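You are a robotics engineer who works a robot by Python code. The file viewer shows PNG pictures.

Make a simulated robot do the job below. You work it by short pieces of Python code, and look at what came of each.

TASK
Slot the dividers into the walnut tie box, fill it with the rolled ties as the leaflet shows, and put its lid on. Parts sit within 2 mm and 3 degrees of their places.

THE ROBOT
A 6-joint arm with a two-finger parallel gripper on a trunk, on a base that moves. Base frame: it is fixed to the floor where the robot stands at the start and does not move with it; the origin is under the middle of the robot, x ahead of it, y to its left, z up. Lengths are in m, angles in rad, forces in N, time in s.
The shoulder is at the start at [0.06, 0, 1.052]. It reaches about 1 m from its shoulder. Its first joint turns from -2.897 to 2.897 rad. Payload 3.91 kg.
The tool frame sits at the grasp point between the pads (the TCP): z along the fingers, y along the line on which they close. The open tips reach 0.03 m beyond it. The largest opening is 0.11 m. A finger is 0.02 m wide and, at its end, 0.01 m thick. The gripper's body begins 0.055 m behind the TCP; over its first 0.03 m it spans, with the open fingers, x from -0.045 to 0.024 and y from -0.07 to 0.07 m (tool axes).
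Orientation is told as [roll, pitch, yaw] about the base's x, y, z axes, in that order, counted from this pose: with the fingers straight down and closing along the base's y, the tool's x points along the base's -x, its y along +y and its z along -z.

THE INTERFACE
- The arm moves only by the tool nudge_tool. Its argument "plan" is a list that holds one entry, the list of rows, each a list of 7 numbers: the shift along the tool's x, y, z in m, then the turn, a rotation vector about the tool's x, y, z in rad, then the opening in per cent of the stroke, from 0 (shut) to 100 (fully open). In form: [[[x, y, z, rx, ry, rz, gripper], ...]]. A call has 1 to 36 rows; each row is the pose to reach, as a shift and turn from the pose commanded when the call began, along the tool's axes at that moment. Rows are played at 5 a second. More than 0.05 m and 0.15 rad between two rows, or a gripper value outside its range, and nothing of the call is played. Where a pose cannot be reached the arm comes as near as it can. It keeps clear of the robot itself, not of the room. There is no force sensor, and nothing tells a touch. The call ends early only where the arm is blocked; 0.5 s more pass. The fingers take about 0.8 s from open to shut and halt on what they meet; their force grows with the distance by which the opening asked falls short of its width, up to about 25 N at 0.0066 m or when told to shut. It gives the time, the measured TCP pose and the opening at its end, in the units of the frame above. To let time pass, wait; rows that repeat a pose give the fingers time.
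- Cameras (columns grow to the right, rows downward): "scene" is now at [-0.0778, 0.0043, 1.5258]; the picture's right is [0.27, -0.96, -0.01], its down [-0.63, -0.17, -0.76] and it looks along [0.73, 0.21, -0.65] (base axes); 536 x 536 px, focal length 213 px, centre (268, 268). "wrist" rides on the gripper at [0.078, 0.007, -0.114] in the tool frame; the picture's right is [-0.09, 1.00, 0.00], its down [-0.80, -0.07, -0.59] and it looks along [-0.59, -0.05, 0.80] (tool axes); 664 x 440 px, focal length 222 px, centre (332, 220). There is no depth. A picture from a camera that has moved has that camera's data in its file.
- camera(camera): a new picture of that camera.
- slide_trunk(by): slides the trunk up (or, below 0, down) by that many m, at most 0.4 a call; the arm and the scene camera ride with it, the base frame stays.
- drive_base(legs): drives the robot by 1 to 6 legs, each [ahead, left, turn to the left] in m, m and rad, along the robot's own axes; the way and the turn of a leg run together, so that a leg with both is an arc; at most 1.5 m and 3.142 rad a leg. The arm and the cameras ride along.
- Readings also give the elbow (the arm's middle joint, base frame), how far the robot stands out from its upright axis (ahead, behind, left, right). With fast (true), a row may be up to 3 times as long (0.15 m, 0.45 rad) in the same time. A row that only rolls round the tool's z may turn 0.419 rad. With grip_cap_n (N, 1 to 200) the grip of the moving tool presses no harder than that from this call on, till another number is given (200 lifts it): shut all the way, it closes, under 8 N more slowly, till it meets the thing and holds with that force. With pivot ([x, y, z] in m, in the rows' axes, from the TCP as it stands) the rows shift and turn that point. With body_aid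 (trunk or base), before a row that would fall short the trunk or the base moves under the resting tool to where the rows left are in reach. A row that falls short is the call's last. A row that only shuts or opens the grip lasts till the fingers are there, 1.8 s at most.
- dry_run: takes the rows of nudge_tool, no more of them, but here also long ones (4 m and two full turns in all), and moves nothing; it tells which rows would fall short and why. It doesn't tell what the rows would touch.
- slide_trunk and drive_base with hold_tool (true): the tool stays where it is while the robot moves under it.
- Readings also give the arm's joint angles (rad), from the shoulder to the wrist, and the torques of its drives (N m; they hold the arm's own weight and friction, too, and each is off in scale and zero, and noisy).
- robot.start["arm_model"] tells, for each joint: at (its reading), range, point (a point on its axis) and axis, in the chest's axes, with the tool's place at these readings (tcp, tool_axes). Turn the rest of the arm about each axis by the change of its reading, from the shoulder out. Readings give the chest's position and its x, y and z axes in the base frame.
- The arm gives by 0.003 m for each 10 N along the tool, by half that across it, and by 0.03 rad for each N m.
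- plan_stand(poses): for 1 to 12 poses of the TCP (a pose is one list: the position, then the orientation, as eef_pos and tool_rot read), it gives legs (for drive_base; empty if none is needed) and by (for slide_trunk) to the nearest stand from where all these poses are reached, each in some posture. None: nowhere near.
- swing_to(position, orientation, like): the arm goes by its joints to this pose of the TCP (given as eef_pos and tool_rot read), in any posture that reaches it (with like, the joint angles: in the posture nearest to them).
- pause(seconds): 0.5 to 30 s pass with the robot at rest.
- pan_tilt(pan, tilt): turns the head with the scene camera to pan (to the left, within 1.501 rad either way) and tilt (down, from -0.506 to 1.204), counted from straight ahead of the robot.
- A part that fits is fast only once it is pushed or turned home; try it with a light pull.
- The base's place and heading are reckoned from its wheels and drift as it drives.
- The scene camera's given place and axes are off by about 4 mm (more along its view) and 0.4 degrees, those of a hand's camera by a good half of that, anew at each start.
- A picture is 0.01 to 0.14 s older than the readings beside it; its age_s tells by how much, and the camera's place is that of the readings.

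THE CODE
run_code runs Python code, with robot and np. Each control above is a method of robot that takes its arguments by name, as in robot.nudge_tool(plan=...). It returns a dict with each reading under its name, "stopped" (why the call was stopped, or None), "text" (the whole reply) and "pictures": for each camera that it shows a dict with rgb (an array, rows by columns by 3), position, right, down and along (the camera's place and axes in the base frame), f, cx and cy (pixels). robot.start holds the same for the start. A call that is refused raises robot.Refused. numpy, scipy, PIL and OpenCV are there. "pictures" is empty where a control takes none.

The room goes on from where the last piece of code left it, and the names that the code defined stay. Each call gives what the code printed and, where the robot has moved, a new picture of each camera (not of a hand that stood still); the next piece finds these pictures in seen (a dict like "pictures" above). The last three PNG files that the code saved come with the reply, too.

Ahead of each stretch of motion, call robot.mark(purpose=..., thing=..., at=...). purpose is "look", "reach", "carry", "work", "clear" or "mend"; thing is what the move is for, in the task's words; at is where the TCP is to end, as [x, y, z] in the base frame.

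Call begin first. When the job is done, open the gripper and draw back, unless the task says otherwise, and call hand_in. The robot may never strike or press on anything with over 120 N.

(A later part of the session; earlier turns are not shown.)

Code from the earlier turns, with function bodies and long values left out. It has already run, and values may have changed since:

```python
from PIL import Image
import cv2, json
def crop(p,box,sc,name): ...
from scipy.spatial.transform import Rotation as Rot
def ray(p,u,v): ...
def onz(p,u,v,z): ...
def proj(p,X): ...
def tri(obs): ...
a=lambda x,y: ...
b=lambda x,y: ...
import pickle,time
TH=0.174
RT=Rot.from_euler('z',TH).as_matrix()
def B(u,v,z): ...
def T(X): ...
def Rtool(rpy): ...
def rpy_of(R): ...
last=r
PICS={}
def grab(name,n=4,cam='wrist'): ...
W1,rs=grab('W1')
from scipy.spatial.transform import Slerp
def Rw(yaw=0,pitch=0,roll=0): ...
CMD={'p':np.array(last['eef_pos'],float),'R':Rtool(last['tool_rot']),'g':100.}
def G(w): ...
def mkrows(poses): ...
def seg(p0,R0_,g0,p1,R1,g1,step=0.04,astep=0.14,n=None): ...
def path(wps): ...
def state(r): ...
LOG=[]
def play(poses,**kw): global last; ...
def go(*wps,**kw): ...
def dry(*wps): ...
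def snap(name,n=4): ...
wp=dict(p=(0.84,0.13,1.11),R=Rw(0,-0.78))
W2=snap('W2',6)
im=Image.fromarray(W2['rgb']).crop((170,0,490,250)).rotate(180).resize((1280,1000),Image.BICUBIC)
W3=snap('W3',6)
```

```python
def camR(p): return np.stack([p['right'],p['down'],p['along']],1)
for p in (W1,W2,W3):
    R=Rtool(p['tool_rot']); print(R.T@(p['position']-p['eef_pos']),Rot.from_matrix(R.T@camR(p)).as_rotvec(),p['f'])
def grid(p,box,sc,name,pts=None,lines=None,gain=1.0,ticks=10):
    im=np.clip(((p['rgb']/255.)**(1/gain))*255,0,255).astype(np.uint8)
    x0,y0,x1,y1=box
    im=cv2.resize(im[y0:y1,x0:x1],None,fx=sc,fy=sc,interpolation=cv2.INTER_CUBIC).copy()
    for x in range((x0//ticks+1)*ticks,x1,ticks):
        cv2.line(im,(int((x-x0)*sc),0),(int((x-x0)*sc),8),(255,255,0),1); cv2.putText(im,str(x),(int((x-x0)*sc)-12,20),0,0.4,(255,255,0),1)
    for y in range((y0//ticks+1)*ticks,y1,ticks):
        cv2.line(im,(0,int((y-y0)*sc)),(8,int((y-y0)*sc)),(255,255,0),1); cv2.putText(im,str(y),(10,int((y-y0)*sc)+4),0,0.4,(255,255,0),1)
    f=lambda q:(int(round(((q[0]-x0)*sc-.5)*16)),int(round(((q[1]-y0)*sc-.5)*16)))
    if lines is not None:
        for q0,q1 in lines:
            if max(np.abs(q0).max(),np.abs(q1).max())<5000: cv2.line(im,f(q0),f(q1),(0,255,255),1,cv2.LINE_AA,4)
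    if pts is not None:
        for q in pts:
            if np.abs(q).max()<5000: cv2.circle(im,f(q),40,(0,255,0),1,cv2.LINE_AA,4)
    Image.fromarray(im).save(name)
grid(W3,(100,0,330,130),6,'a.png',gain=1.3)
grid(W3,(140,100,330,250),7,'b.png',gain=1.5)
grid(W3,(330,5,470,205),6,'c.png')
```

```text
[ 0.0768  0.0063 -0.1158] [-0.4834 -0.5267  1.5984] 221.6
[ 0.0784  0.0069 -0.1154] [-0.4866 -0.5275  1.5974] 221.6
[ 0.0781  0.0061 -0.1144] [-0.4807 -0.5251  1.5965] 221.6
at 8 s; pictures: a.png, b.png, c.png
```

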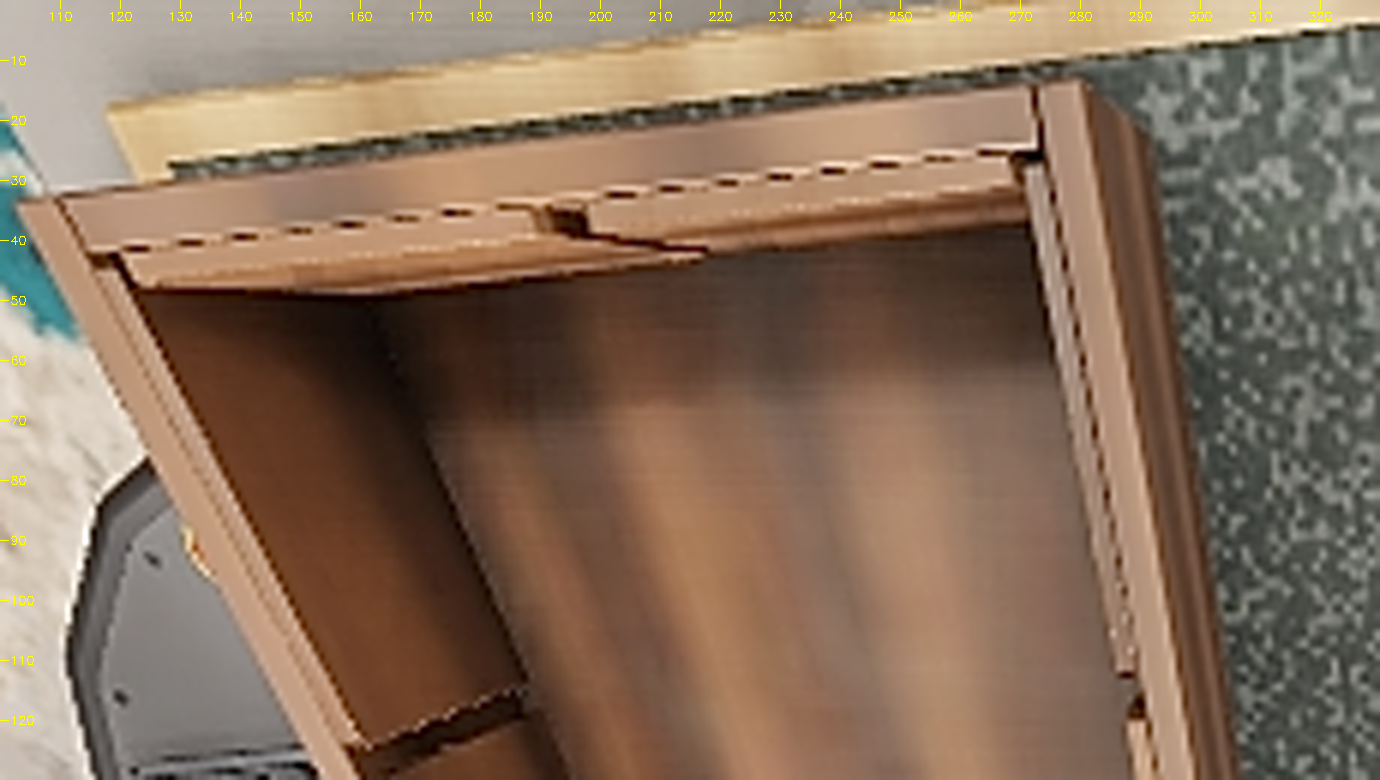

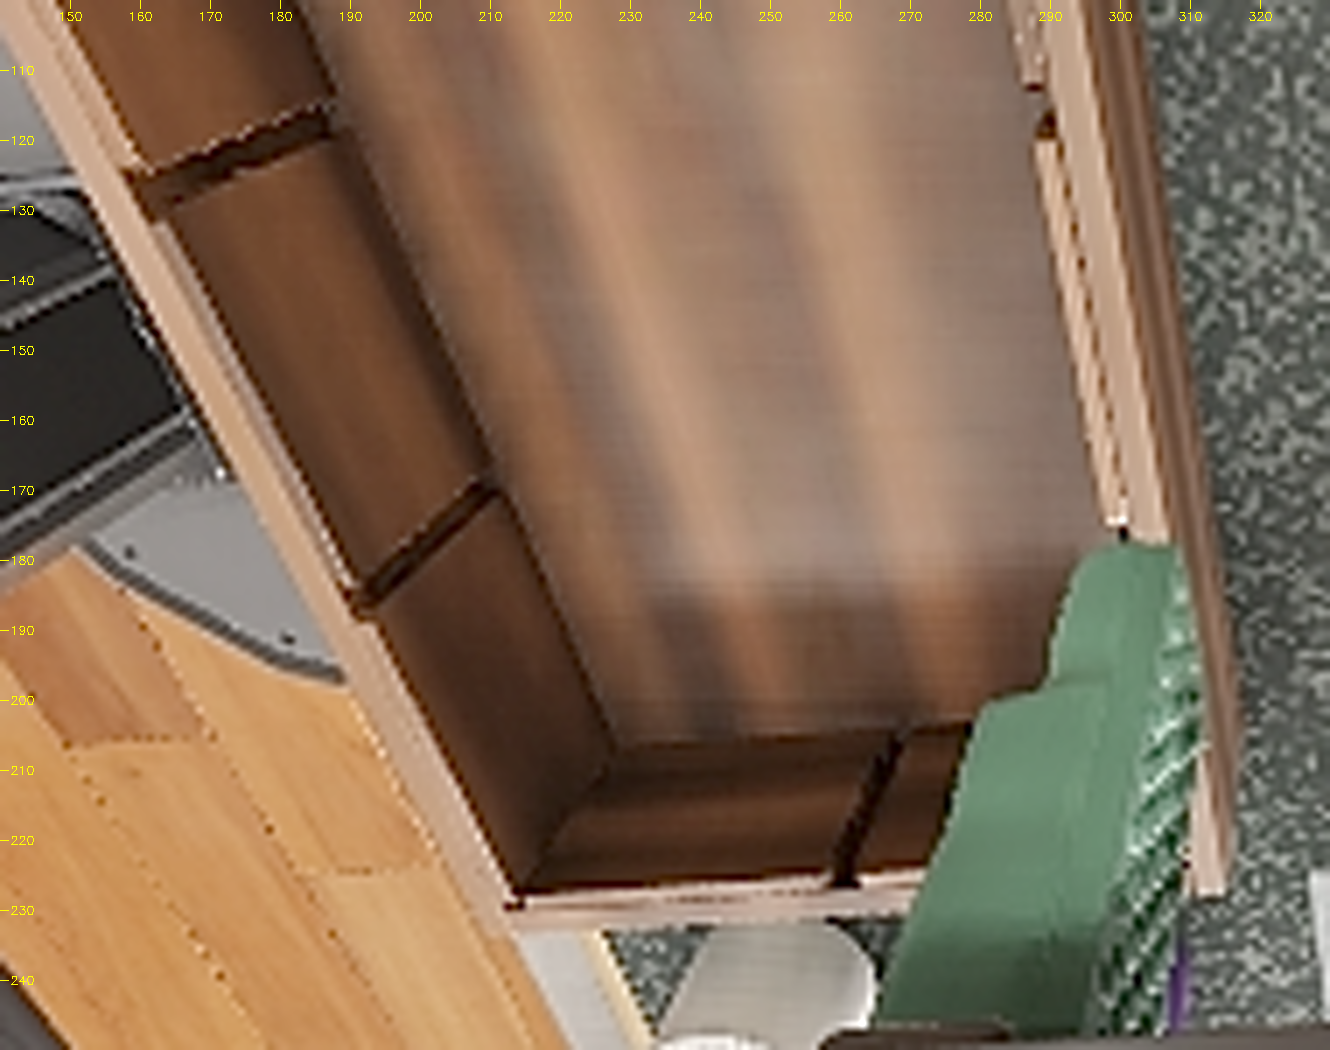

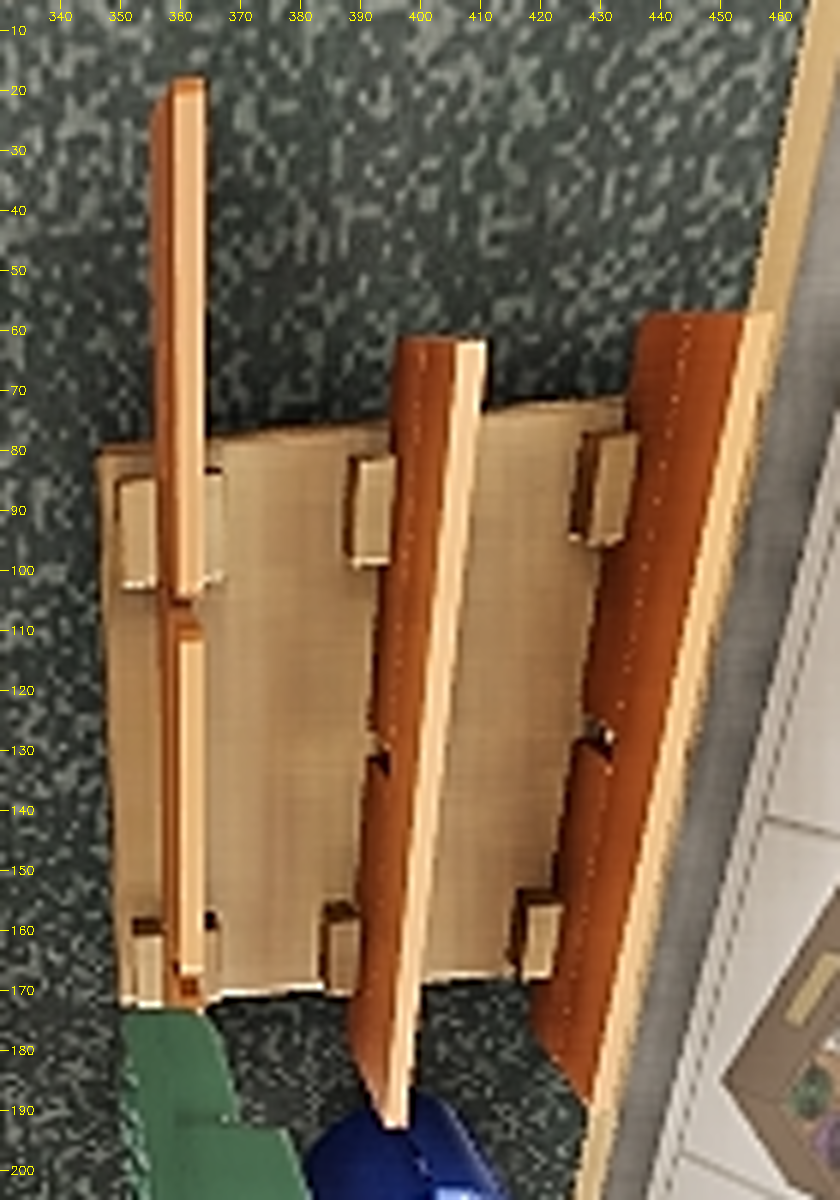

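```python
a1=lambda x,y:(W1,424+x/5,10+y/5)
c3=lambda x,y:(W3,330+x/6,5+y/6)
for n,o in [('FR',[a1(347,198),(W3,213,233)]),('BR',[a1(186,799),(W3,315,228)]),('BL',[a1(920,743),(W3,280.7,13.5)]),('BRb',[a1(106,733),(W3,317,200)]),
  ('longL',[a1(746,914),c3(190,88)]),('longLb',[a1(655,862),c3(158,110)]),('s1L',[a1(586,1025),c3(472,341)]),('s2L',[a1(536,1117),c3(758,313)]),('rackFL',[a1(527,845),c3(97,458)]),('matBL',[a1(556,1078),(W2,518,0)]),('grooveLb',[a1(873,447),(W3,215,42.5)]),('floorBL',[a1(745,660),(W3,272,37.5)])]:
    X,e=tri(o);print(n,T(X),np.round(np.array(e)*1000,1))
def rect(p,z,u0=0.48,u1=0.98,v0=-0.25,v1=0.42,res=0.0005):
    us=np.arange(u1,u0,-res);vs=np.arange(v1,v0,-res)
    U,V=np.meshgrid(us,vs,indexing='ij')
    X=np.stack([U,V,np.full_like(U,z)],-1)@RT.T
    q=proj(p,X)-0.5
    bad=((X-p['position'])@p['along'])<0.01
    q[bad]=-10
    return cv2.remap(p['rgb'],q[...,0].astype(np.float32),q[...,1].astype(np.float32),cv2.INTER_CUBIC)
Image.fromarray(rect(W1,0.822)).save('a.png');Image.fromarray(rect(W3,0.822)).save('b.png')
```

```text
FR [0.5703 0.1153 0.8806] [1.5 1.5]
BR [0.7443 0.1144 0.8854] [0.1 0.1]
BL [0.7465 0.3705 0.8845] [0.4 0.4]
BRb [0.7463 0.1188 0.808 ] [2.9 2.9]
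longL [0.8227 0.3609 0.8727] [0.2 0.2]
longLb [0.8222 0.3622 0.8262] [0.7 0.7]
s1L [0.8735 0.3222 0.8728] [0.7 0.7]
s2L [0.9236 0.3216 0.8744] [1.4 1.4]
rackFL [0.809  0.3056 0.8233] [2. 2.]
matBL [0.9525 0.3921 0.8071] [7.4 7.4]
grooveLb [0.6567 0.3579 0.8281] [3.8 3.8]
floorBL [0.728  0.3549 0.8287] [6.6 6.6]
at 8 s; pictures: a.png, b.png
```

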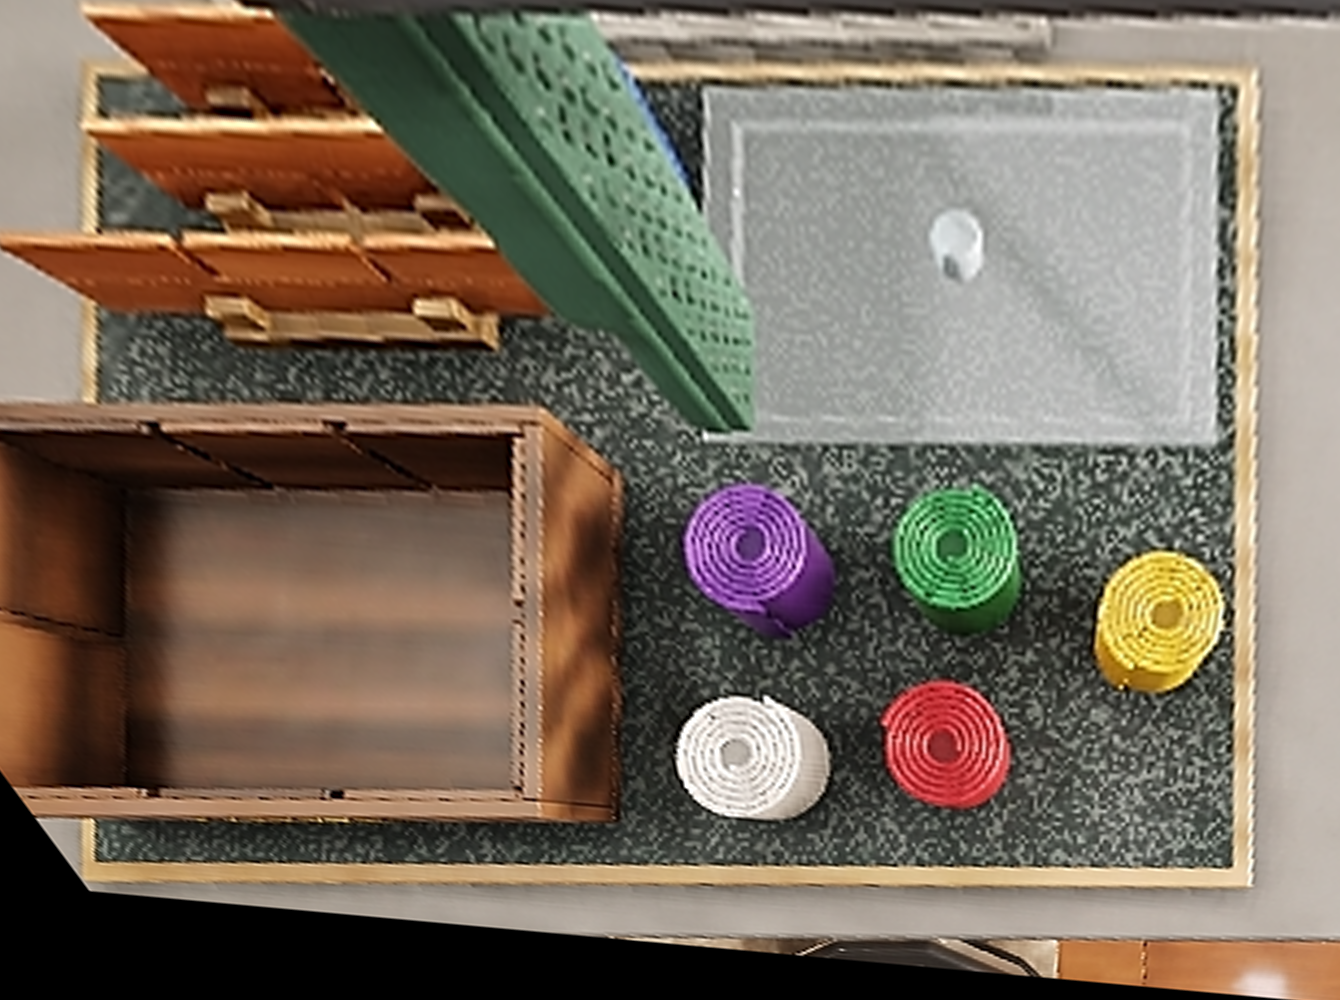

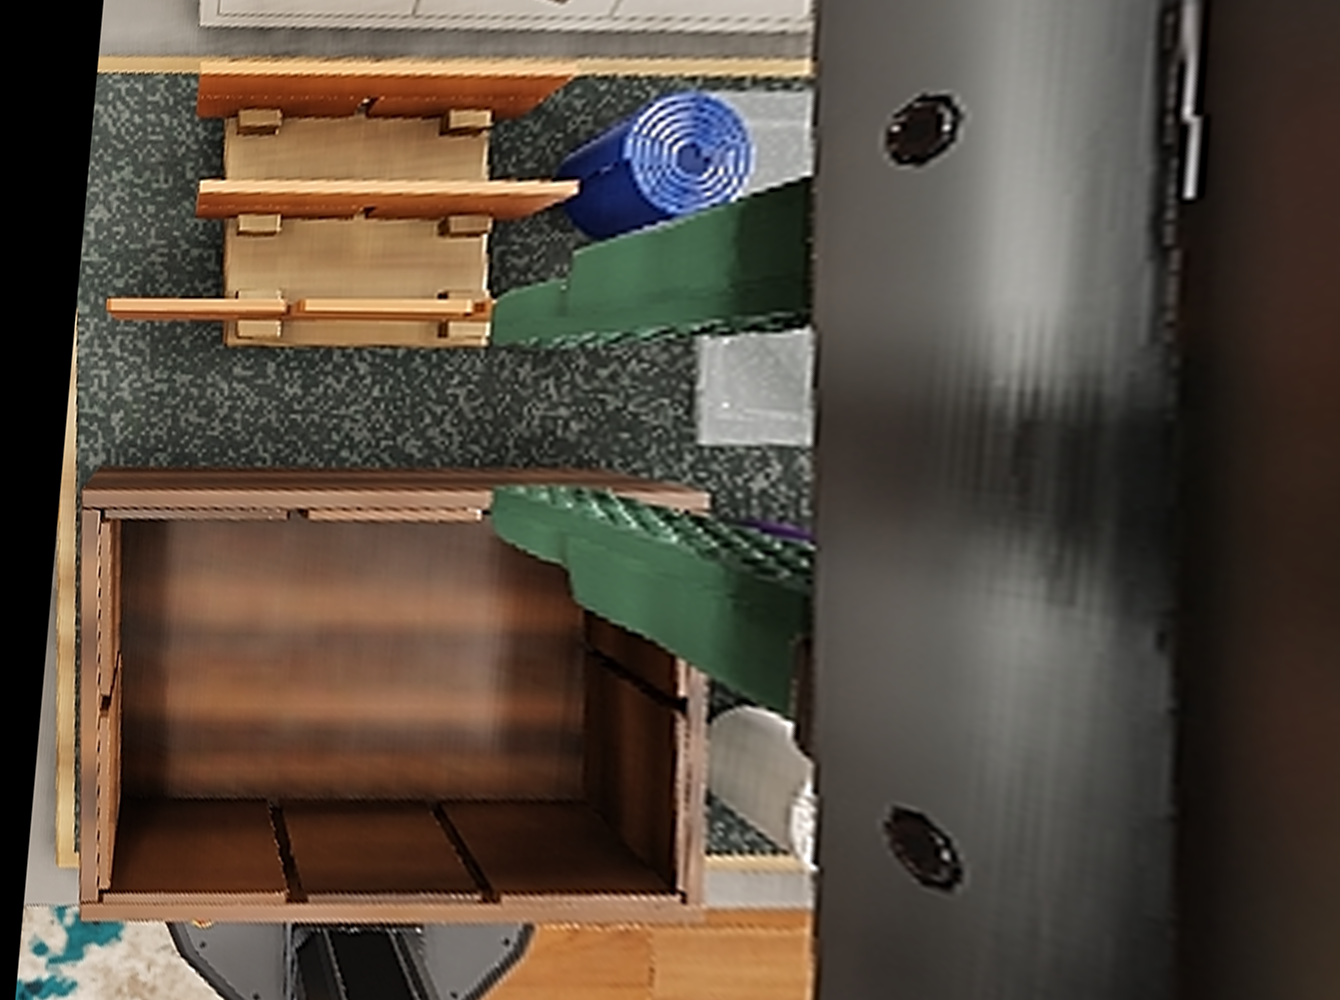

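```python
go(dict(p=(0.8225,0.242,0.965),g=G(0.024)),dict(p=(0.8225,0.242,0.925),step=0.025))
W4=snap('W4',6)
R=Rtool(W4['tool_rot']); print(R.T@(W4['position']-W4['eef_pos']),Rot.from_matrix(R.T@camR(W4)).as_rotvec())
grid(W4,(230,0,450,260),5,'a.png')
Image.fromarray(rect(W4,0.815)).save('b.png')
```

```text
t 9.9 tcp [0.8211 0.2403 0.9246] cmd [0.8225 0.242  0.925 ] err mm [-1.4 -1.7 -0.4] rot err [ 0.003  -0.003   0.0008] rpy [ 0.003  0.003 -1.57 ] grip 0.0239 stopped None
 q [-0.358, 0.929, 0.0, 1.166, 0.0, 1.044, 1.925] tau [0.06, -24.63, 0.58, -6.99, -0.8, -0.03, 0.04] trunk [-0.467, 0.073] chest [0.1578, 0.1208, 1.0564] [0.0015, 0.001, 1.0] base [0.1571, 0.1177, 0.174]
[ 0.0785  0.0083 -0.1152] [-0.4818 -0.5277  1.5958]
at 10 s; pictures: scene, wrist, a.png, b.png
```

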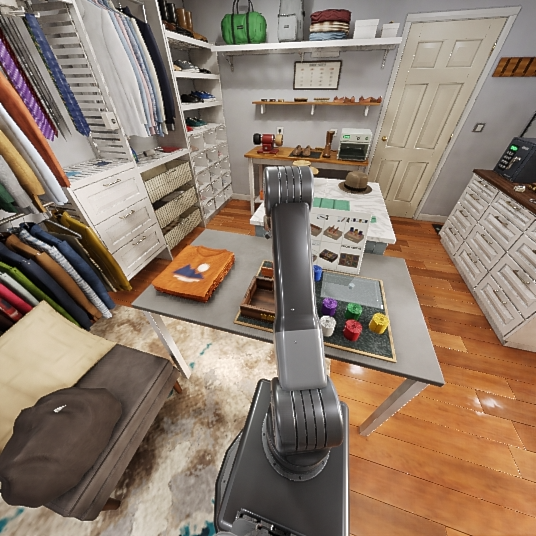

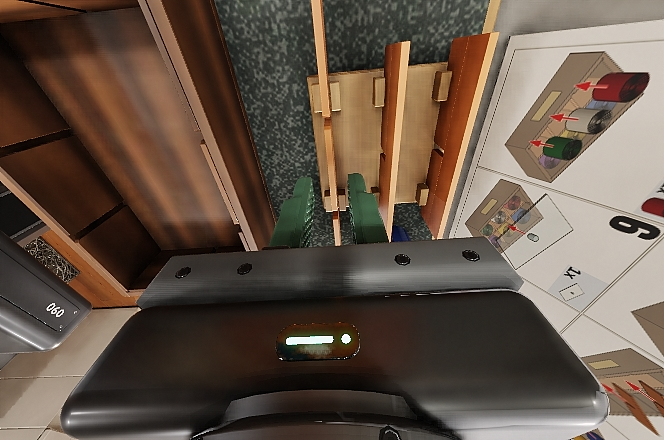

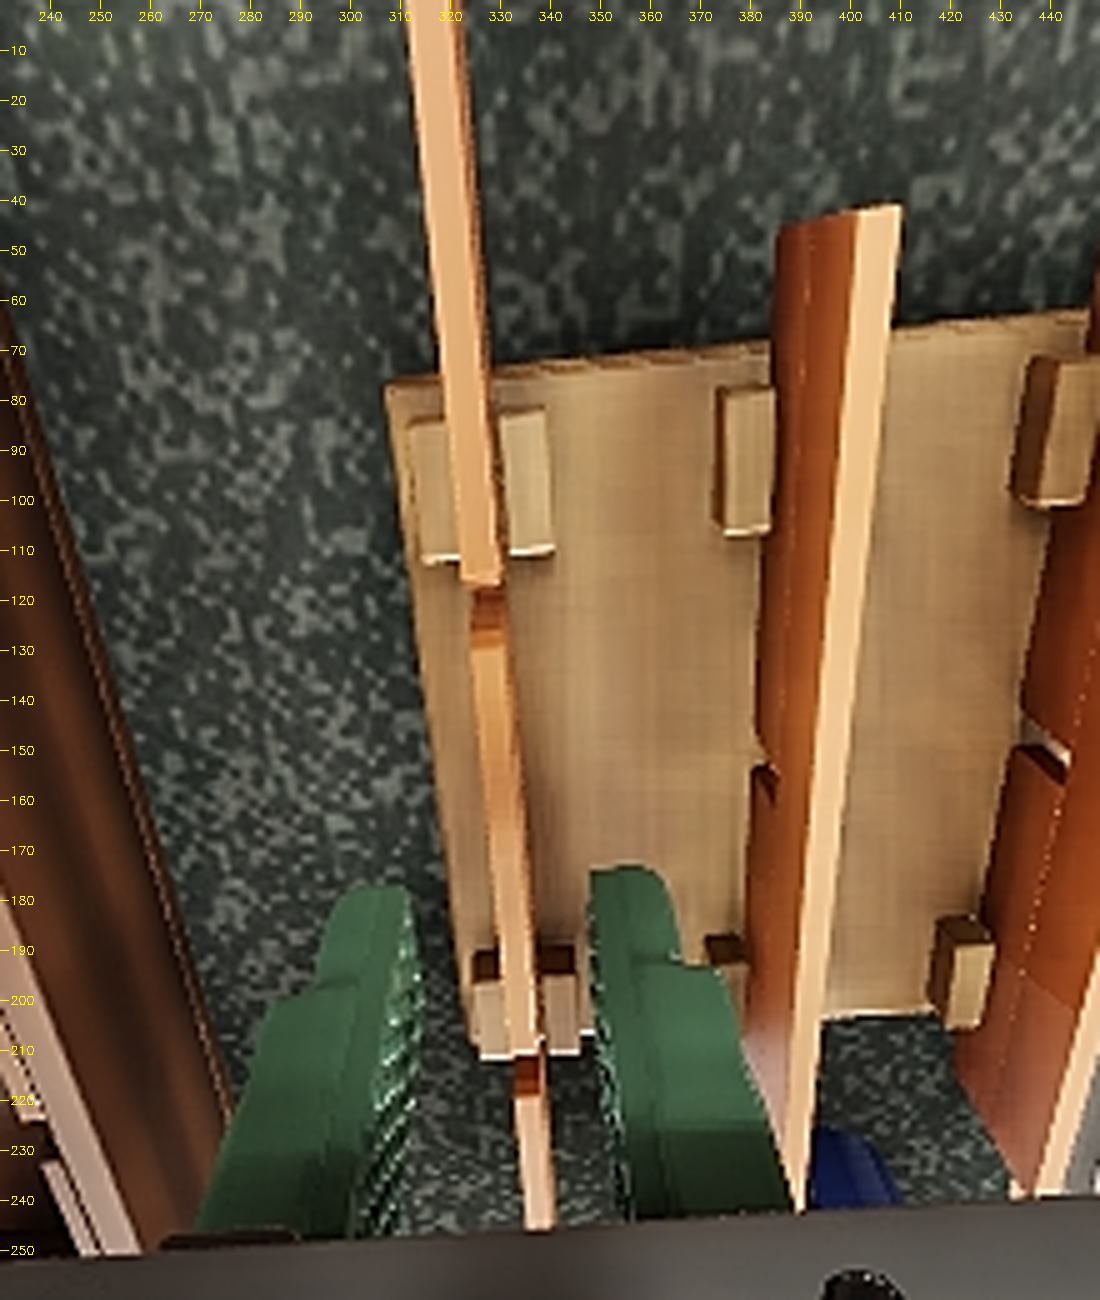

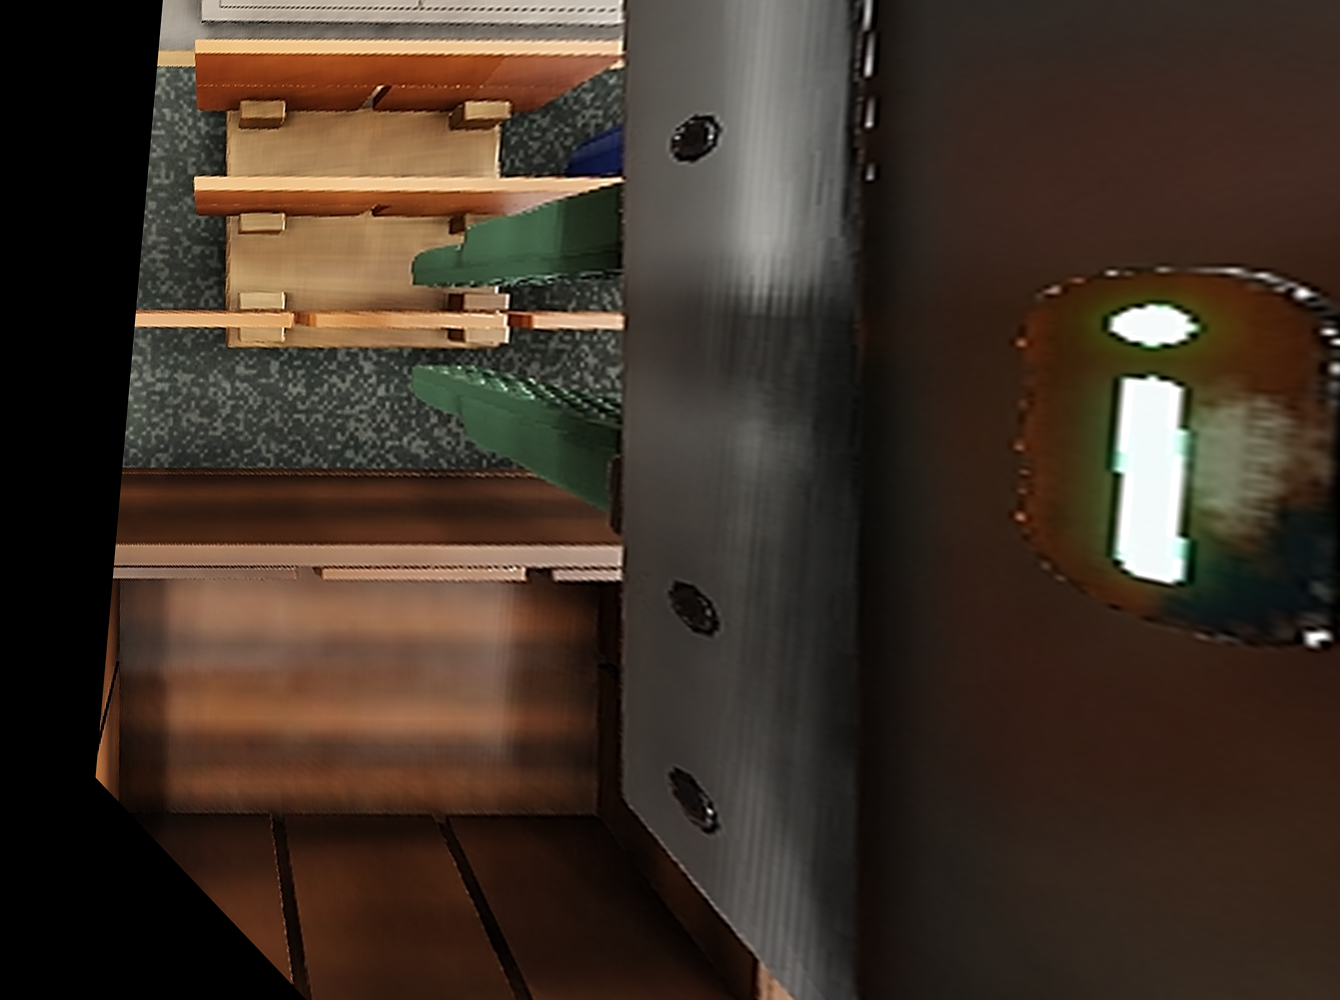

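```python
src=r'''
import numpy as np, cv2
from scipy.optimize import least_squares
from scipy.ndimage import map_coordinates, gaussian_filter
def corr(p,D,N=None):
    """camera p with mount error D=(t cam axes, rotvec cam axes) and own error N"""
    R=camR(p); U,_,Vt=np.linalg.svd(R); R=U@Vt
    d=np.array(D,float)+(0 if N is None else np.array(N))
    q=dict(p); q['position']=np.array(p['position'])+R@d[:3]
    R=R@Rot.from_rotvec(d[3:6]).as_matrix(); q['right'],q['down'],q['along']=R.T
    return q
RU0,RU1,RV0,RV1,RES=0.48,0.98,-0.25,0.42,0.0005
def matmask(im):
    f=cv2.GaussianBlur(im.astype(np.float32),(0,0),3)
    r,g,b=f[...,0],f[...,1],f[...,2]
    gr=cv2.cvtColor(im,cv2.COLOR_RGB2GRAY).astype(np.float32)
    sd=np.sqrt(np.maximum(cv2.GaussianBlur(gr**2,(0,0),6)-cv2.GaussianBlur(gr,(0,0),6)**2,0))
    m=(g>=r-2)&(g-r<22)&(np.abs(g-b)<16)&(g>30)&(g<140)&(sd>5)
    return m
def match(pa,pb,z,h=22,srch=14,stride=24,thr=0.6):
    A=rect(pa,z);Bm=rect(pb,z);ma=matmask(A);mb=matmask(Bm)
    def pre(x):
        g=cv2.cvtColor(x,cv2.COLOR_RGB2GRAY).astype(np.float32);return cv2.GaussianBlur(g,(0,0),2.0)-cv2.GaussianBlur(g,(0,0),9)
    ga,gb=pre(A),pre(Bm);out=[]
    for i in range(h+srch,A.shape[0]-h-srch,stride):
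        for j in range(h+srch,A.shape[1]-h-srch,stride):
            if ma[i-h:i+h+1,j-h:j+h+1].mean()<0.97 or mb[i-h:i+h+1,j-h:j+h+1].mean()<0.97: continue
            c=cv2.matchTemplate(gb[i-h-srch:i+h+srch+1,j-h-srch:j+h+srch+1],ga[i-h:i+h+1,j-h:j+h+1],cv2.TM_CCOEFF_NORMED)
            y,x=np.unravel_index(c.argmax(),c.shape)
            if c[y,x]<thr or y in(0,2*srch) or x in(0,2*srch): continue
            dy=0.5*(c[y-1,x]-c[y+1,x])/(c[y-1,x]-2*c[y,x]+c[y+1,x]);dx=0.5*(c[y,x-1]-c[y,x+1])/(c[y,x-1]-2*c[y,x]+c[y,x+1])
            Xa=B(RU1-i*RES,RV1-j*RES,z);Xb=B(RU1-(i+y-srch+dy)*RES,RV1-(j+x-srch+dx)*RES,z)
            out.append([*proj(pa,Xa),*proj(pb,Xb),c[y,x],*T(Xa)[:2],*(1000*T(Xb-Xa)[:2])])
    return np.array(out).reshape(-1,9)
def onzv(p,uv,z):
    uv=np.asarray(uv,float)
    d=p['along']+np.outer((uv[:,0]-p['cx'])/p['f'],p['right'])+np.outer((uv[:,1]-p['cy'])/p['f'],p['down'])
    return p['position']+d*((z-p['position'][2])/d[:,2])[:,None]
'''
exec(src)
MM={}
for x,y in [('W3','W4'),('W1','W3'),('W1','W4'),('W2','W3')]:
    m=match(PICS[x],PICS[y],0.815,thr=0.55);MM[x,y]=m;print(x,y,len(m))
    if len(m): print(m[::max(1,len(m)//12),4:].round(3))
```

```text
W3 W4 30
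[[ 0.966  0.854  0.33   0.305 -0.717]
 [ 0.979  0.794  0.33   0.402 -0.735]
 [ 0.954  0.794  0.306  0.369 -0.669]
 [ 0.871  0.794  0.126  0.608 -0.526]
 [ 0.982  0.782  0.33   0.416 -0.768]
 [ 0.985  0.782  0.306  0.465 -0.682]
 [ 0.982  0.782  0.282  0.441 -0.645]
 [ 0.989  0.782  0.258  0.444 -0.622]
 [ 0.985  0.782  0.234  0.442 -0.584]
 [ 0.978  0.77   0.33   0.454 -0.779]
 [ 0.983  0.77   0.306  0.472 -0.689]
 [ 0.977  0.77   0.282  0.491 -0.686]
 [ 0.983  0.77   0.258  0.466 -0.629]
 [ 0.983  0.77   0.234  0.483 -0.589]
 [ 0.975  0.758  0.234  0.514 -0.556]]
W1 W3 12
[[ 0.894  0.806  0.354 -1.14   3.152]
 [ 0.895  0.806  0.342 -0.958  3.339]
 [ 0.888  0.806  0.33  -1.023  3.297]
 [ 0.863  0.794  0.138 -0.769  4.091]
 [ 0.874  0.794  0.126 -0.828  4.093]
 [ 0.903  0.794  0.114 -0.734  4.259]
 [ 0.913  0.782  0.126 -0.793  4.135]
 [ 0.912  0.782  0.114 -0.516  4.26 ]
 [ 0.911  0.77   0.114 -0.556  4.089]
 [ 0.917  0.77   0.102 -0.396  4.188]
 [ 0.875  0.758  0.102 -0.323  4.243]
 [ 0.921  0.758  0.09  -0.423  4.392]]
W1 W4 1
[[0.838 0.794 0.126 0.061 3.571]]
W2 W3 0
at 10 s; pictures: none, as the robot has not moved
```

```python
src2=r'''
def edge_meas(p,X0,X1,srch=2.0,chunk=9,mask=None,occ=None,pol=0,ming=6,trim=2.0):
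    """returns list of (t, u, v, strength): edge points found near the projected segment"""
    ts=np.linspace(0,1,600);X=X0+np.outer(ts,X1-X0)
    dep=(X-p['position'])@p['along'];q=proj(p,X)
    ok=(dep>0.02)&(q[:,0]>4)&(q[:,0]<2*p['cx']-4)&(q[:,1]>4)&(q[:,1]<2*p['cy']-4)
    if ok.sum()<3: return []
    if mask is not None:
        ii=np.where(ok)[0];ok[ii]&=~mask[q[ii,1].astype(int),q[ii,0].astype(int)]
    if occ is not None: ok&=~occ(p['position'],X)
    ii=np.where(ok)[0]
    if len(ii)<3: return []
    d=q[ii[-1]]-q[ii[0]];L=np.linalg.norm(d)
    if L<2: return []
    d/=L;n=np.array([-d[1],d[0]]);s_=(q-q[ii[0]])@d
    if 'lin' not in p: p['lin']=p['rgb'].astype(np.float32)
    out=[];offs=np.arange(-srch-1,srch+1.01,0.1)
    runs=np.split(ii,np.where(np.diff(ii)>1)[0]+1)
    for run in runs:
        s0,s1=s_[run[0]]+trim,s_[run[-1]]-trim
        if s1-s0<1.5: continue
        k=max(1,int((s1-s0)/chunk));e=np.linspace(s0,s1,k+1)
        for a_,b_ in zip(e[:-1],e[1:]):
            ss=np.linspace(a_,b_,max(4,int(2*(b_-a_))))
            P=q[ii[0]]+ss[:,None,None]*d+offs[None,:,None]*n-0.5
            prof=np.stack([map_coordinates(p['lin'][...,c],[P[...,1],P[...,0]],order=1).mean(0) for c in range(3)],-1)
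            g=gaussian_filter(prof,(4,0),order=(1,0),mode='nearest')*10
            gm=np.linalg.norm(g,axis=1)/1.73
            if pol: gm=gm*(np.sign(g.sum(1))==pol)
            sel=np.where(np.abs(offs)<=srch)[0]
            pk=[j for j in sel[1:-1] if gm[j]>=gm[j-1] and gm[j]>gm[j+1] and gm[j]>ming]
            if not pk: continue
            j=max(pk,key=lambda j:gm[j]*np.exp(-0.5*(offs[j]/(0.8*srch))**2))
            lo=j
            while lo>0 and gm[lo-1]>0.6*gm[j] and gm[lo-1]<=gm[lo]: lo-=1
            hi=j
            while hi<len(gm)-1 and gm[hi+1]>0.6*gm[j] and gm[hi+1]<=gm[hi]: hi+=1
            w=gm[lo:hi+1]-0.6*gm[j];o=(w*offs[lo:hi+1]).sum()/w.sum()
            pt=q[ii[0]]+0.5*(a_+b_)*d+o*n
            out.append((pt[0],pt[1],gm[j],o))
    return out
def line_res(p,X0,X1,pts):
    nrm=np.cross(X0-p['position'],X1-p['position']);l=np.array([nrm@p['right'],nrm@p['down'],nrm@p['along']])
    return (l[0]*(pts[:,0]-p['cx'])+l[1]*(pts[:,1]-p['cy'])+l[2]*p['f'])/np.hypot(l[0],l[1])
def gripmask(p):
    im=cv2.GaussianBlur(p['rgb'].astype(np.float32),(0,0),1.0);r,g,b=im[...,0],im[...,1],im[...,2]
    m=((g-r)>0.16*g+4)&((g-b)>0.08*g+2);m[:160]=False
    m=cv2.morphologyEx(m.astype(np.uint8),cv2.MORPH_OPEN,np.ones((3,3),np.uint8))
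    m=cv2.morphologyEx(m,cv2.MORPH_CLOSE,np.ones((7,7),np.uint8))
    cv2.fillPoly(m,[np.array([(165,254),(500,235),(528,292),(570,330),(612,400),(612,440),(58,440),(62,400),(90,345),(134,300),(150,270)])],1)
    return cv2.dilate(m,np.ones((7,7),np.uint8))>0
def occluder(boxes):
    """boxes: (centre,R,half)"""
    def f(o,X):
        hit=np.zeros(len(X),bool)
        for c,R,h in boxes:
            oo=(o-c)@R;dd=(X-o)@R;dd=np.where(np.abs(dd)<1e-12,1e-12,dd);hh=np.array(h)-0.00015
            t1=(-hh-oo)/dd;t2=(hh-oo)/dd;tn=np.minimum(t1,t2).max(1);tf=np.maximum(t1,t2).min(1)
            hit|=(tn<tf)&(tn<1)&(tf>0)
        return hit
    return f
'''
exec(src2)
def ba0(names,MM,sN=(0.0005,0.001)):
    def unpack(x): return x[:6],x[6],{n:x[7+6*i:13+6*i] for i,n in enumerate(names)}
    def f(x):
        D,z,N=unpack(x);C={n:corr(PICS[n],D,N[n]) for n in names};r=[D[:3]/0.002,D[3:]/0.004]
        for n in names: r+=[N[n][:3]/sN[0],N[n][3:]/sN[1]]
        for (a_,b_),m in MM.items():
            if len(m): r.append(((proj(C[a_],onzv(C[b_],m[:,2:4],z))-m[:,:2])/0.15).ravel())
        return np.concatenate(r)
    x0=np.zeros(7+6*len(names));x0[6]=0.815
    o=least_squares(f,x0,x_scale=1e-3,loss='soft_l1',f_scale=2);sd=np.sqrt(np.diag(np.linalg.inv(o.jac.T@o.jac)))
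    print('cost',o.cost,len(o.fun));print('D',o.x[:6],'sd',sd[:6],'z',o.x[6],sd[6]);D,z,N=unpack(o.x)
    for n in names: print(n,N[n])
    return D,z,N
D,zm,N=ba0(['W1','W3','W4'],MM)
D,zm,N=ba0(['W1','W3','W4'],MM,(0.0001,0.0002))
```

```text
cost 5.290113302466377 110
D [ 0.0012  0.0001  0.0001  0.0002 -0.0001 -0.0015] sd [0.0014 0.0017 0.0018 0.0026 0.0022 0.0031] z 0.8127992448064634 0.0024306724444104195
W1 [ 0.     -0.     -0.      0.0001  0.0002 -0.0006]
W3 [ 0.0001  0.0003 -0.     -0.0006  0.0001  0.0001]
W4 [-0.0001 -0.0002  0.      0.0005 -0.0004  0.0003]
cost 10.594910807475348 110
D [ 0.0017 -0.0013 -0.0011 -0.0039 -0.0001 -0.0012] sd [0.0011 0.0014 0.0018 0.0015 0.002  0.0027] z 0.813511618488917 0.0022117334226429896
W1 [ 0.     -0.      0.      0.     -0.     -0.0001]
W3 [ 0.0001  0.0001 -0.     -0.0001  0.0001  0.0001]
W4 [-0.0001 -0.0001 -0.      0.0001 -0.0001 -0.    ]
at 10 s; pictures: none, as the robot has not moved
```

```python
grid(W4,(170,100,270,255),8,'a.png',gain=1.2)
grid(W4,(0,0,240,310),4,'b.png',gain=1.6)
grid(W2,(335,0,500,60),8,'c.png',gain=1.2)
```

```text
at 10 s; pictures: a.png, b.png, c.png
```

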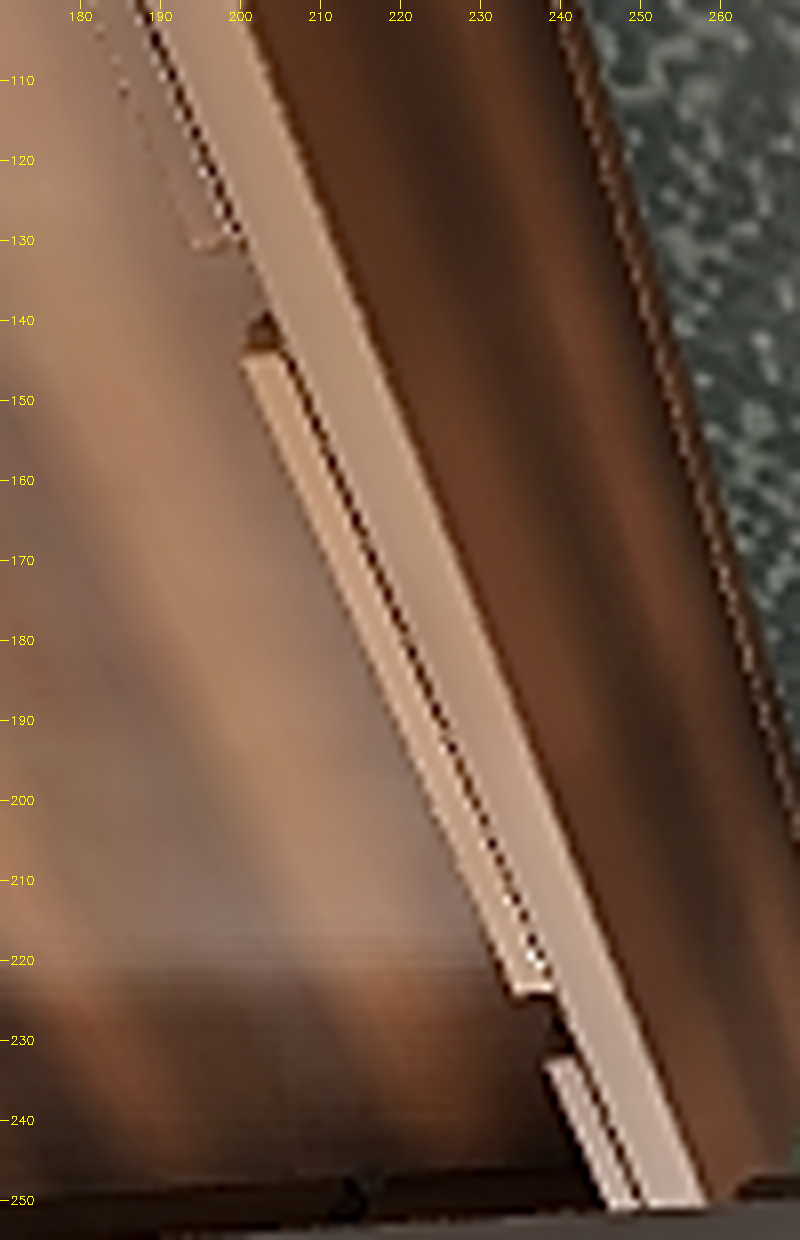

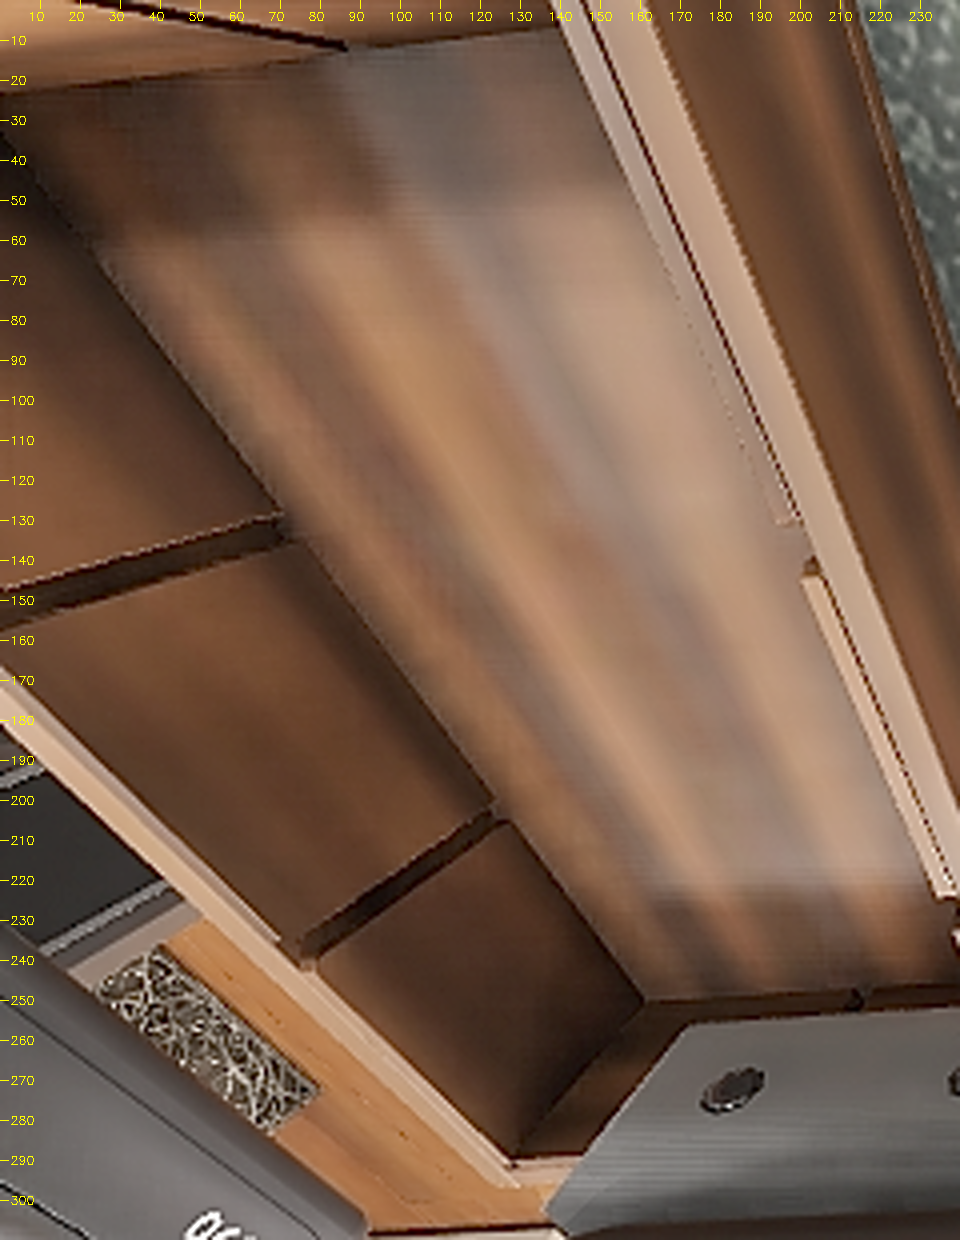

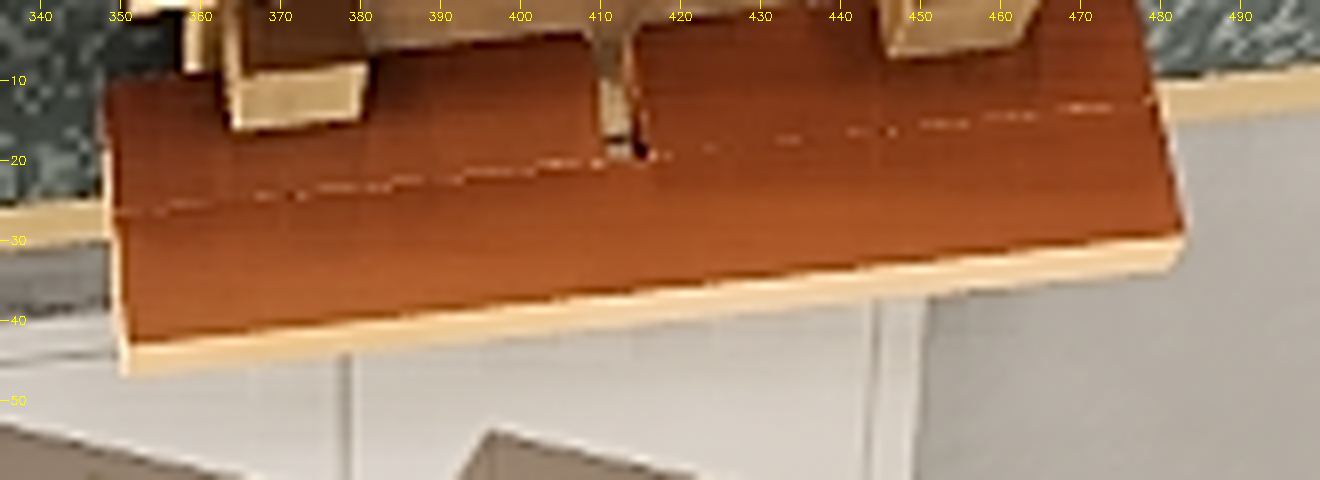

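```python
src3=r'''
def Rz(a_): c,s_=np.cos(a_),np.sin(a_);return np.array([[c,-s_,0],[s_,c,0],[0,0,1.]])
def box_model(P,low=True):
    R=Rz(TH+P['by']);c=B(P['bu'],P['bv'],0);W=lambda a_,b_,z:c+R@np.array([a_,b_,z])
    ha,hb,zt,zf,zm,gw,gs=P['ha'],P['hb'],P['zt'],P['zf'],P['zm'],P['gw'],P['gs'];ia,ib=ha-P['tot'],hb-P['tot'];gc=P['gc'];tl=0.004
    E={}
    for s_ in(-1,1):
        E['to_a',s_]=(W(s_*ha,-hb,zt),W(s_*ha,hb,zt));E['to_b',s_]=(W(-ha,s_*hb,zt),W(ha,s_*hb,zt))
        E['bo_a',s_]=(W(s_*ha,-hb,zm),W(s_*ha,hb,zm));E['bo_b',s_]=(W(-ha,s_*hb,zm),W(ha,s_*hb,zm))
        for k,(b0,b1) in enumerate([(-ib,-gs-gc),(-gs+gc,gs-gc),(gs+gc,ib)]):
            E['ti_a',s_,k]=(W(s_*ia,b0,zt),W(s_*ia,b1,zt))
            if low:E['fl_a',s_,k]=(W(s_*ia,b0,zf),W(s_*ia,b1,zf))
        for k,(a0,a1) in enumerate([(-ia,-gc),(gc,ia)]):
            E['ti_b',s_,k]=(W(a0,s_*ib,zt),W(a1,s_*ib,zt))
            if low:E['fl_b',s_,k]=(W(a0,s_*ib,zf),W(a1,s_*ib,zf))
        for t in(-1,1):
            E['vo',s_,t]=(W(s_*ha,t*hb,zm),W(s_*ha,t*hb,zt))
            if low:
                E['gv_b',s_,t]=(W(t*gw,s_*ib,zf),W(t*gw,s_*ib,zt-0.004))
                for g in(-1,1):E['gv_a',s_,t,g]=(W(s_*ia,g*gs+t*gw,zf),W(s_*ia,g*gs+t*gw,zt-0.004))
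    bx=[];zc=(zt+zm)/2;hz=(zt-zm)/2;ht=P['tot']/2
    for s_ in(-1,1):
        bx+=[(W(s_*(ha-ht),0,zc),R,(ht,hb,hz)),(W(0,s_*(hb-ht),zc),R,(ha,ht,hz))]
    bx.append((W(0,0,(zm+zf)/2),R,(ha,hb,(zf-zm)/2)))
    return E,bx
def div_edges(k,c,R,P):
    """c: middle of the top edge; R: axes (thickness, length, up)"""
    W=lambda a_,b_,z:c+R@np.array([a_,b_,z]);L=P['L0'] if k==0 else P['L1'];t=P['th'];H=P['H'];E={};gs=P['gs'];sw=P['sw']
    for s_ in(-1,1):
        if k==0:
            for j,(b0,b1) in enumerate([(-L,-gs-.005),(-gs+.005,gs-.005),(gs+.005,L)]):E['dt',k,s_,j]=(W(s_*t,b0,0),W(s_*t,b1,0))
            for g in(-1,1):
                for e in(-1,1):E['ds',k,s_,g,e]=(W(s_*t,g*gs+e*sw,-0.004),W(s_*t,g*gs+e*sw,-H/2))
                E['dc',k,s_,g]=(W(-t,g*gs+s_*P['sc'],0),W(t,g*gs+s_*P['sc'],0))
        else:
            E['dt',k,s_,0]=(W(s_*t,-L,0),W(s_*t,L,0))
            for e in(-1,1):E['ds',k,s_,0,e]=(W(s_*t,e*sw,-H/2),W(s_*t,e*sw,-H+0.004))
        E['de',k,s_]=(W(-t,s_*L,0),W(t,s_*L,0))
        for e in(-1,1):
            E['db',k,s_,e]=(W(s_*t,e*0.005,-H),W(s_*t,e*(L-0.003),-H))
            E['dv',k,s_,e]=(W(s_*t,e*L,0),W(s_*t,e*L,-H+0.003))
    return E,[(W(0,0,-H/2),R,(t,L,H/2))]
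def scene_model(P,rack=(0,1,2),low=True):
    E,bx=box_model(P,low)
    for k in rack:
        R=Rz(TH+P['dy%d'%k]);c=B(P['du%d'%k],P['dv%d'%k],P['zd'])
        e,b_=div_edges(k,c,R,P);E.update(e);bx+=b_
        for g in(-1,1): bx.append((c+R@np.array([0,g*0.05,-P['H']+0.01]),R,(0.011,0.012,0.013)))
    return E,bx
def overlay(p,E,bx,box,sc,name,pts=None,gain=1.2):
    oc=occluder(bx);L=[]
    for X0,X1 in E.values():
        X=X0+np.outer(np.linspace(0,1,60),X1-X0);ok=~oc(p['position'],X)&(((X-p['position'])@p['along'])>0.02);q=proj(p,X)
        ii=np.where(ok)[0]
        for run in np.split(ii,np.where(np.diff(ii)>1)[0]+1):
            if len(run)>1:L.append((q[run[0]],q[run[-1]]))
    grid(p,box,sc,name,lines=L,pts=pts,gain=gain)
'''
exec(src3)
C={n:corr(PICS[n],D,N[n]) for n in N}
c4=lambda x,y:(C['W4'],230+x/5,y/5);c3=lambda x,y:(C['W3'],330+x/6,5+y/6)
for n,o in [('slotL near',[c4(482,583),c3(187,597)]),('slotL far',[c4(487,648),c3(190,640)]),('slotR near',[c4(527,1054),c3(191,977)]),('s1 L',[c4(880,207),c3(472,341)]),('s2 L',[(C['W4'],495,32),c3(758,313)]),('gr',[(C['W4'],202.8,143.8),(C['W3'],289.3,120)]),('gr2',[(C['W4'],236.7,224),(C['W3'],299.5,175)]),('floorFR',[(C['W4'],161,250),(C['W3'],228,207)])]:
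    X,e=tri(o);print(n,T(X),np.round(np.array(e)*1000,1))
for n,z,pts in [('W3',0.884,[(103,33.3),(280.7,13.5),(315,228),(213,233),(122.5,48),(213.5,227.3)]),('W3',0.873,[(361.5,19.5),(408.5,62),(396,193),(456.5,57)]),('W4',0.873,[(315.5,0),(338,245),(406,41.5),(495,32)])]:
    print(T(onzv(C[n],pts,z)))
```

```text
slotL near [0.8238 0.2851 0.8678] [0.1 0.1]
slotL far [0.8238 0.278  0.874 ] [0.2 0.2]
slotR near [0.824  0.2041 0.8693] [0.1 0.1]
s1 L [0.8741 0.3229 0.8751] [0.1 0.1]
s2 L [0.9219 0.3228 0.8792] [0. 0.]
gr [0.7371 0.2787 0.8849] [0. 0.]
gr2 [0.7369 0.2082 0.8853] [0.2 0.2]
floorFR [0.5804 0.1274 0.8217] [0.5 0.5]
[[0.5712 0.3722 0.884 ]
 [0.7477 0.3711 0.884 ]
 [0.7457 0.1128 0.884 ]
 [0.5753 0.1166 0.884 ]
 [0.5829 0.3598 0.884 ]
 [0.581  0.1282 0.884 ]]
[[0.8243 0.3613 0.873 ]
 [0.8744 0.3227 0.873 ]
 [0.8747 0.161  0.873 ]
 [0.9248 0.3227 0.873 ]]
[[0.824  0.3449 0.873 ]
 [0.8236 0.1641 0.873 ]
 [0.8748 0.3229 0.873 ]
 [0.9254 0.3229 0.873 ]]
at 10 s; pictures: none, as the robot has not moved
```

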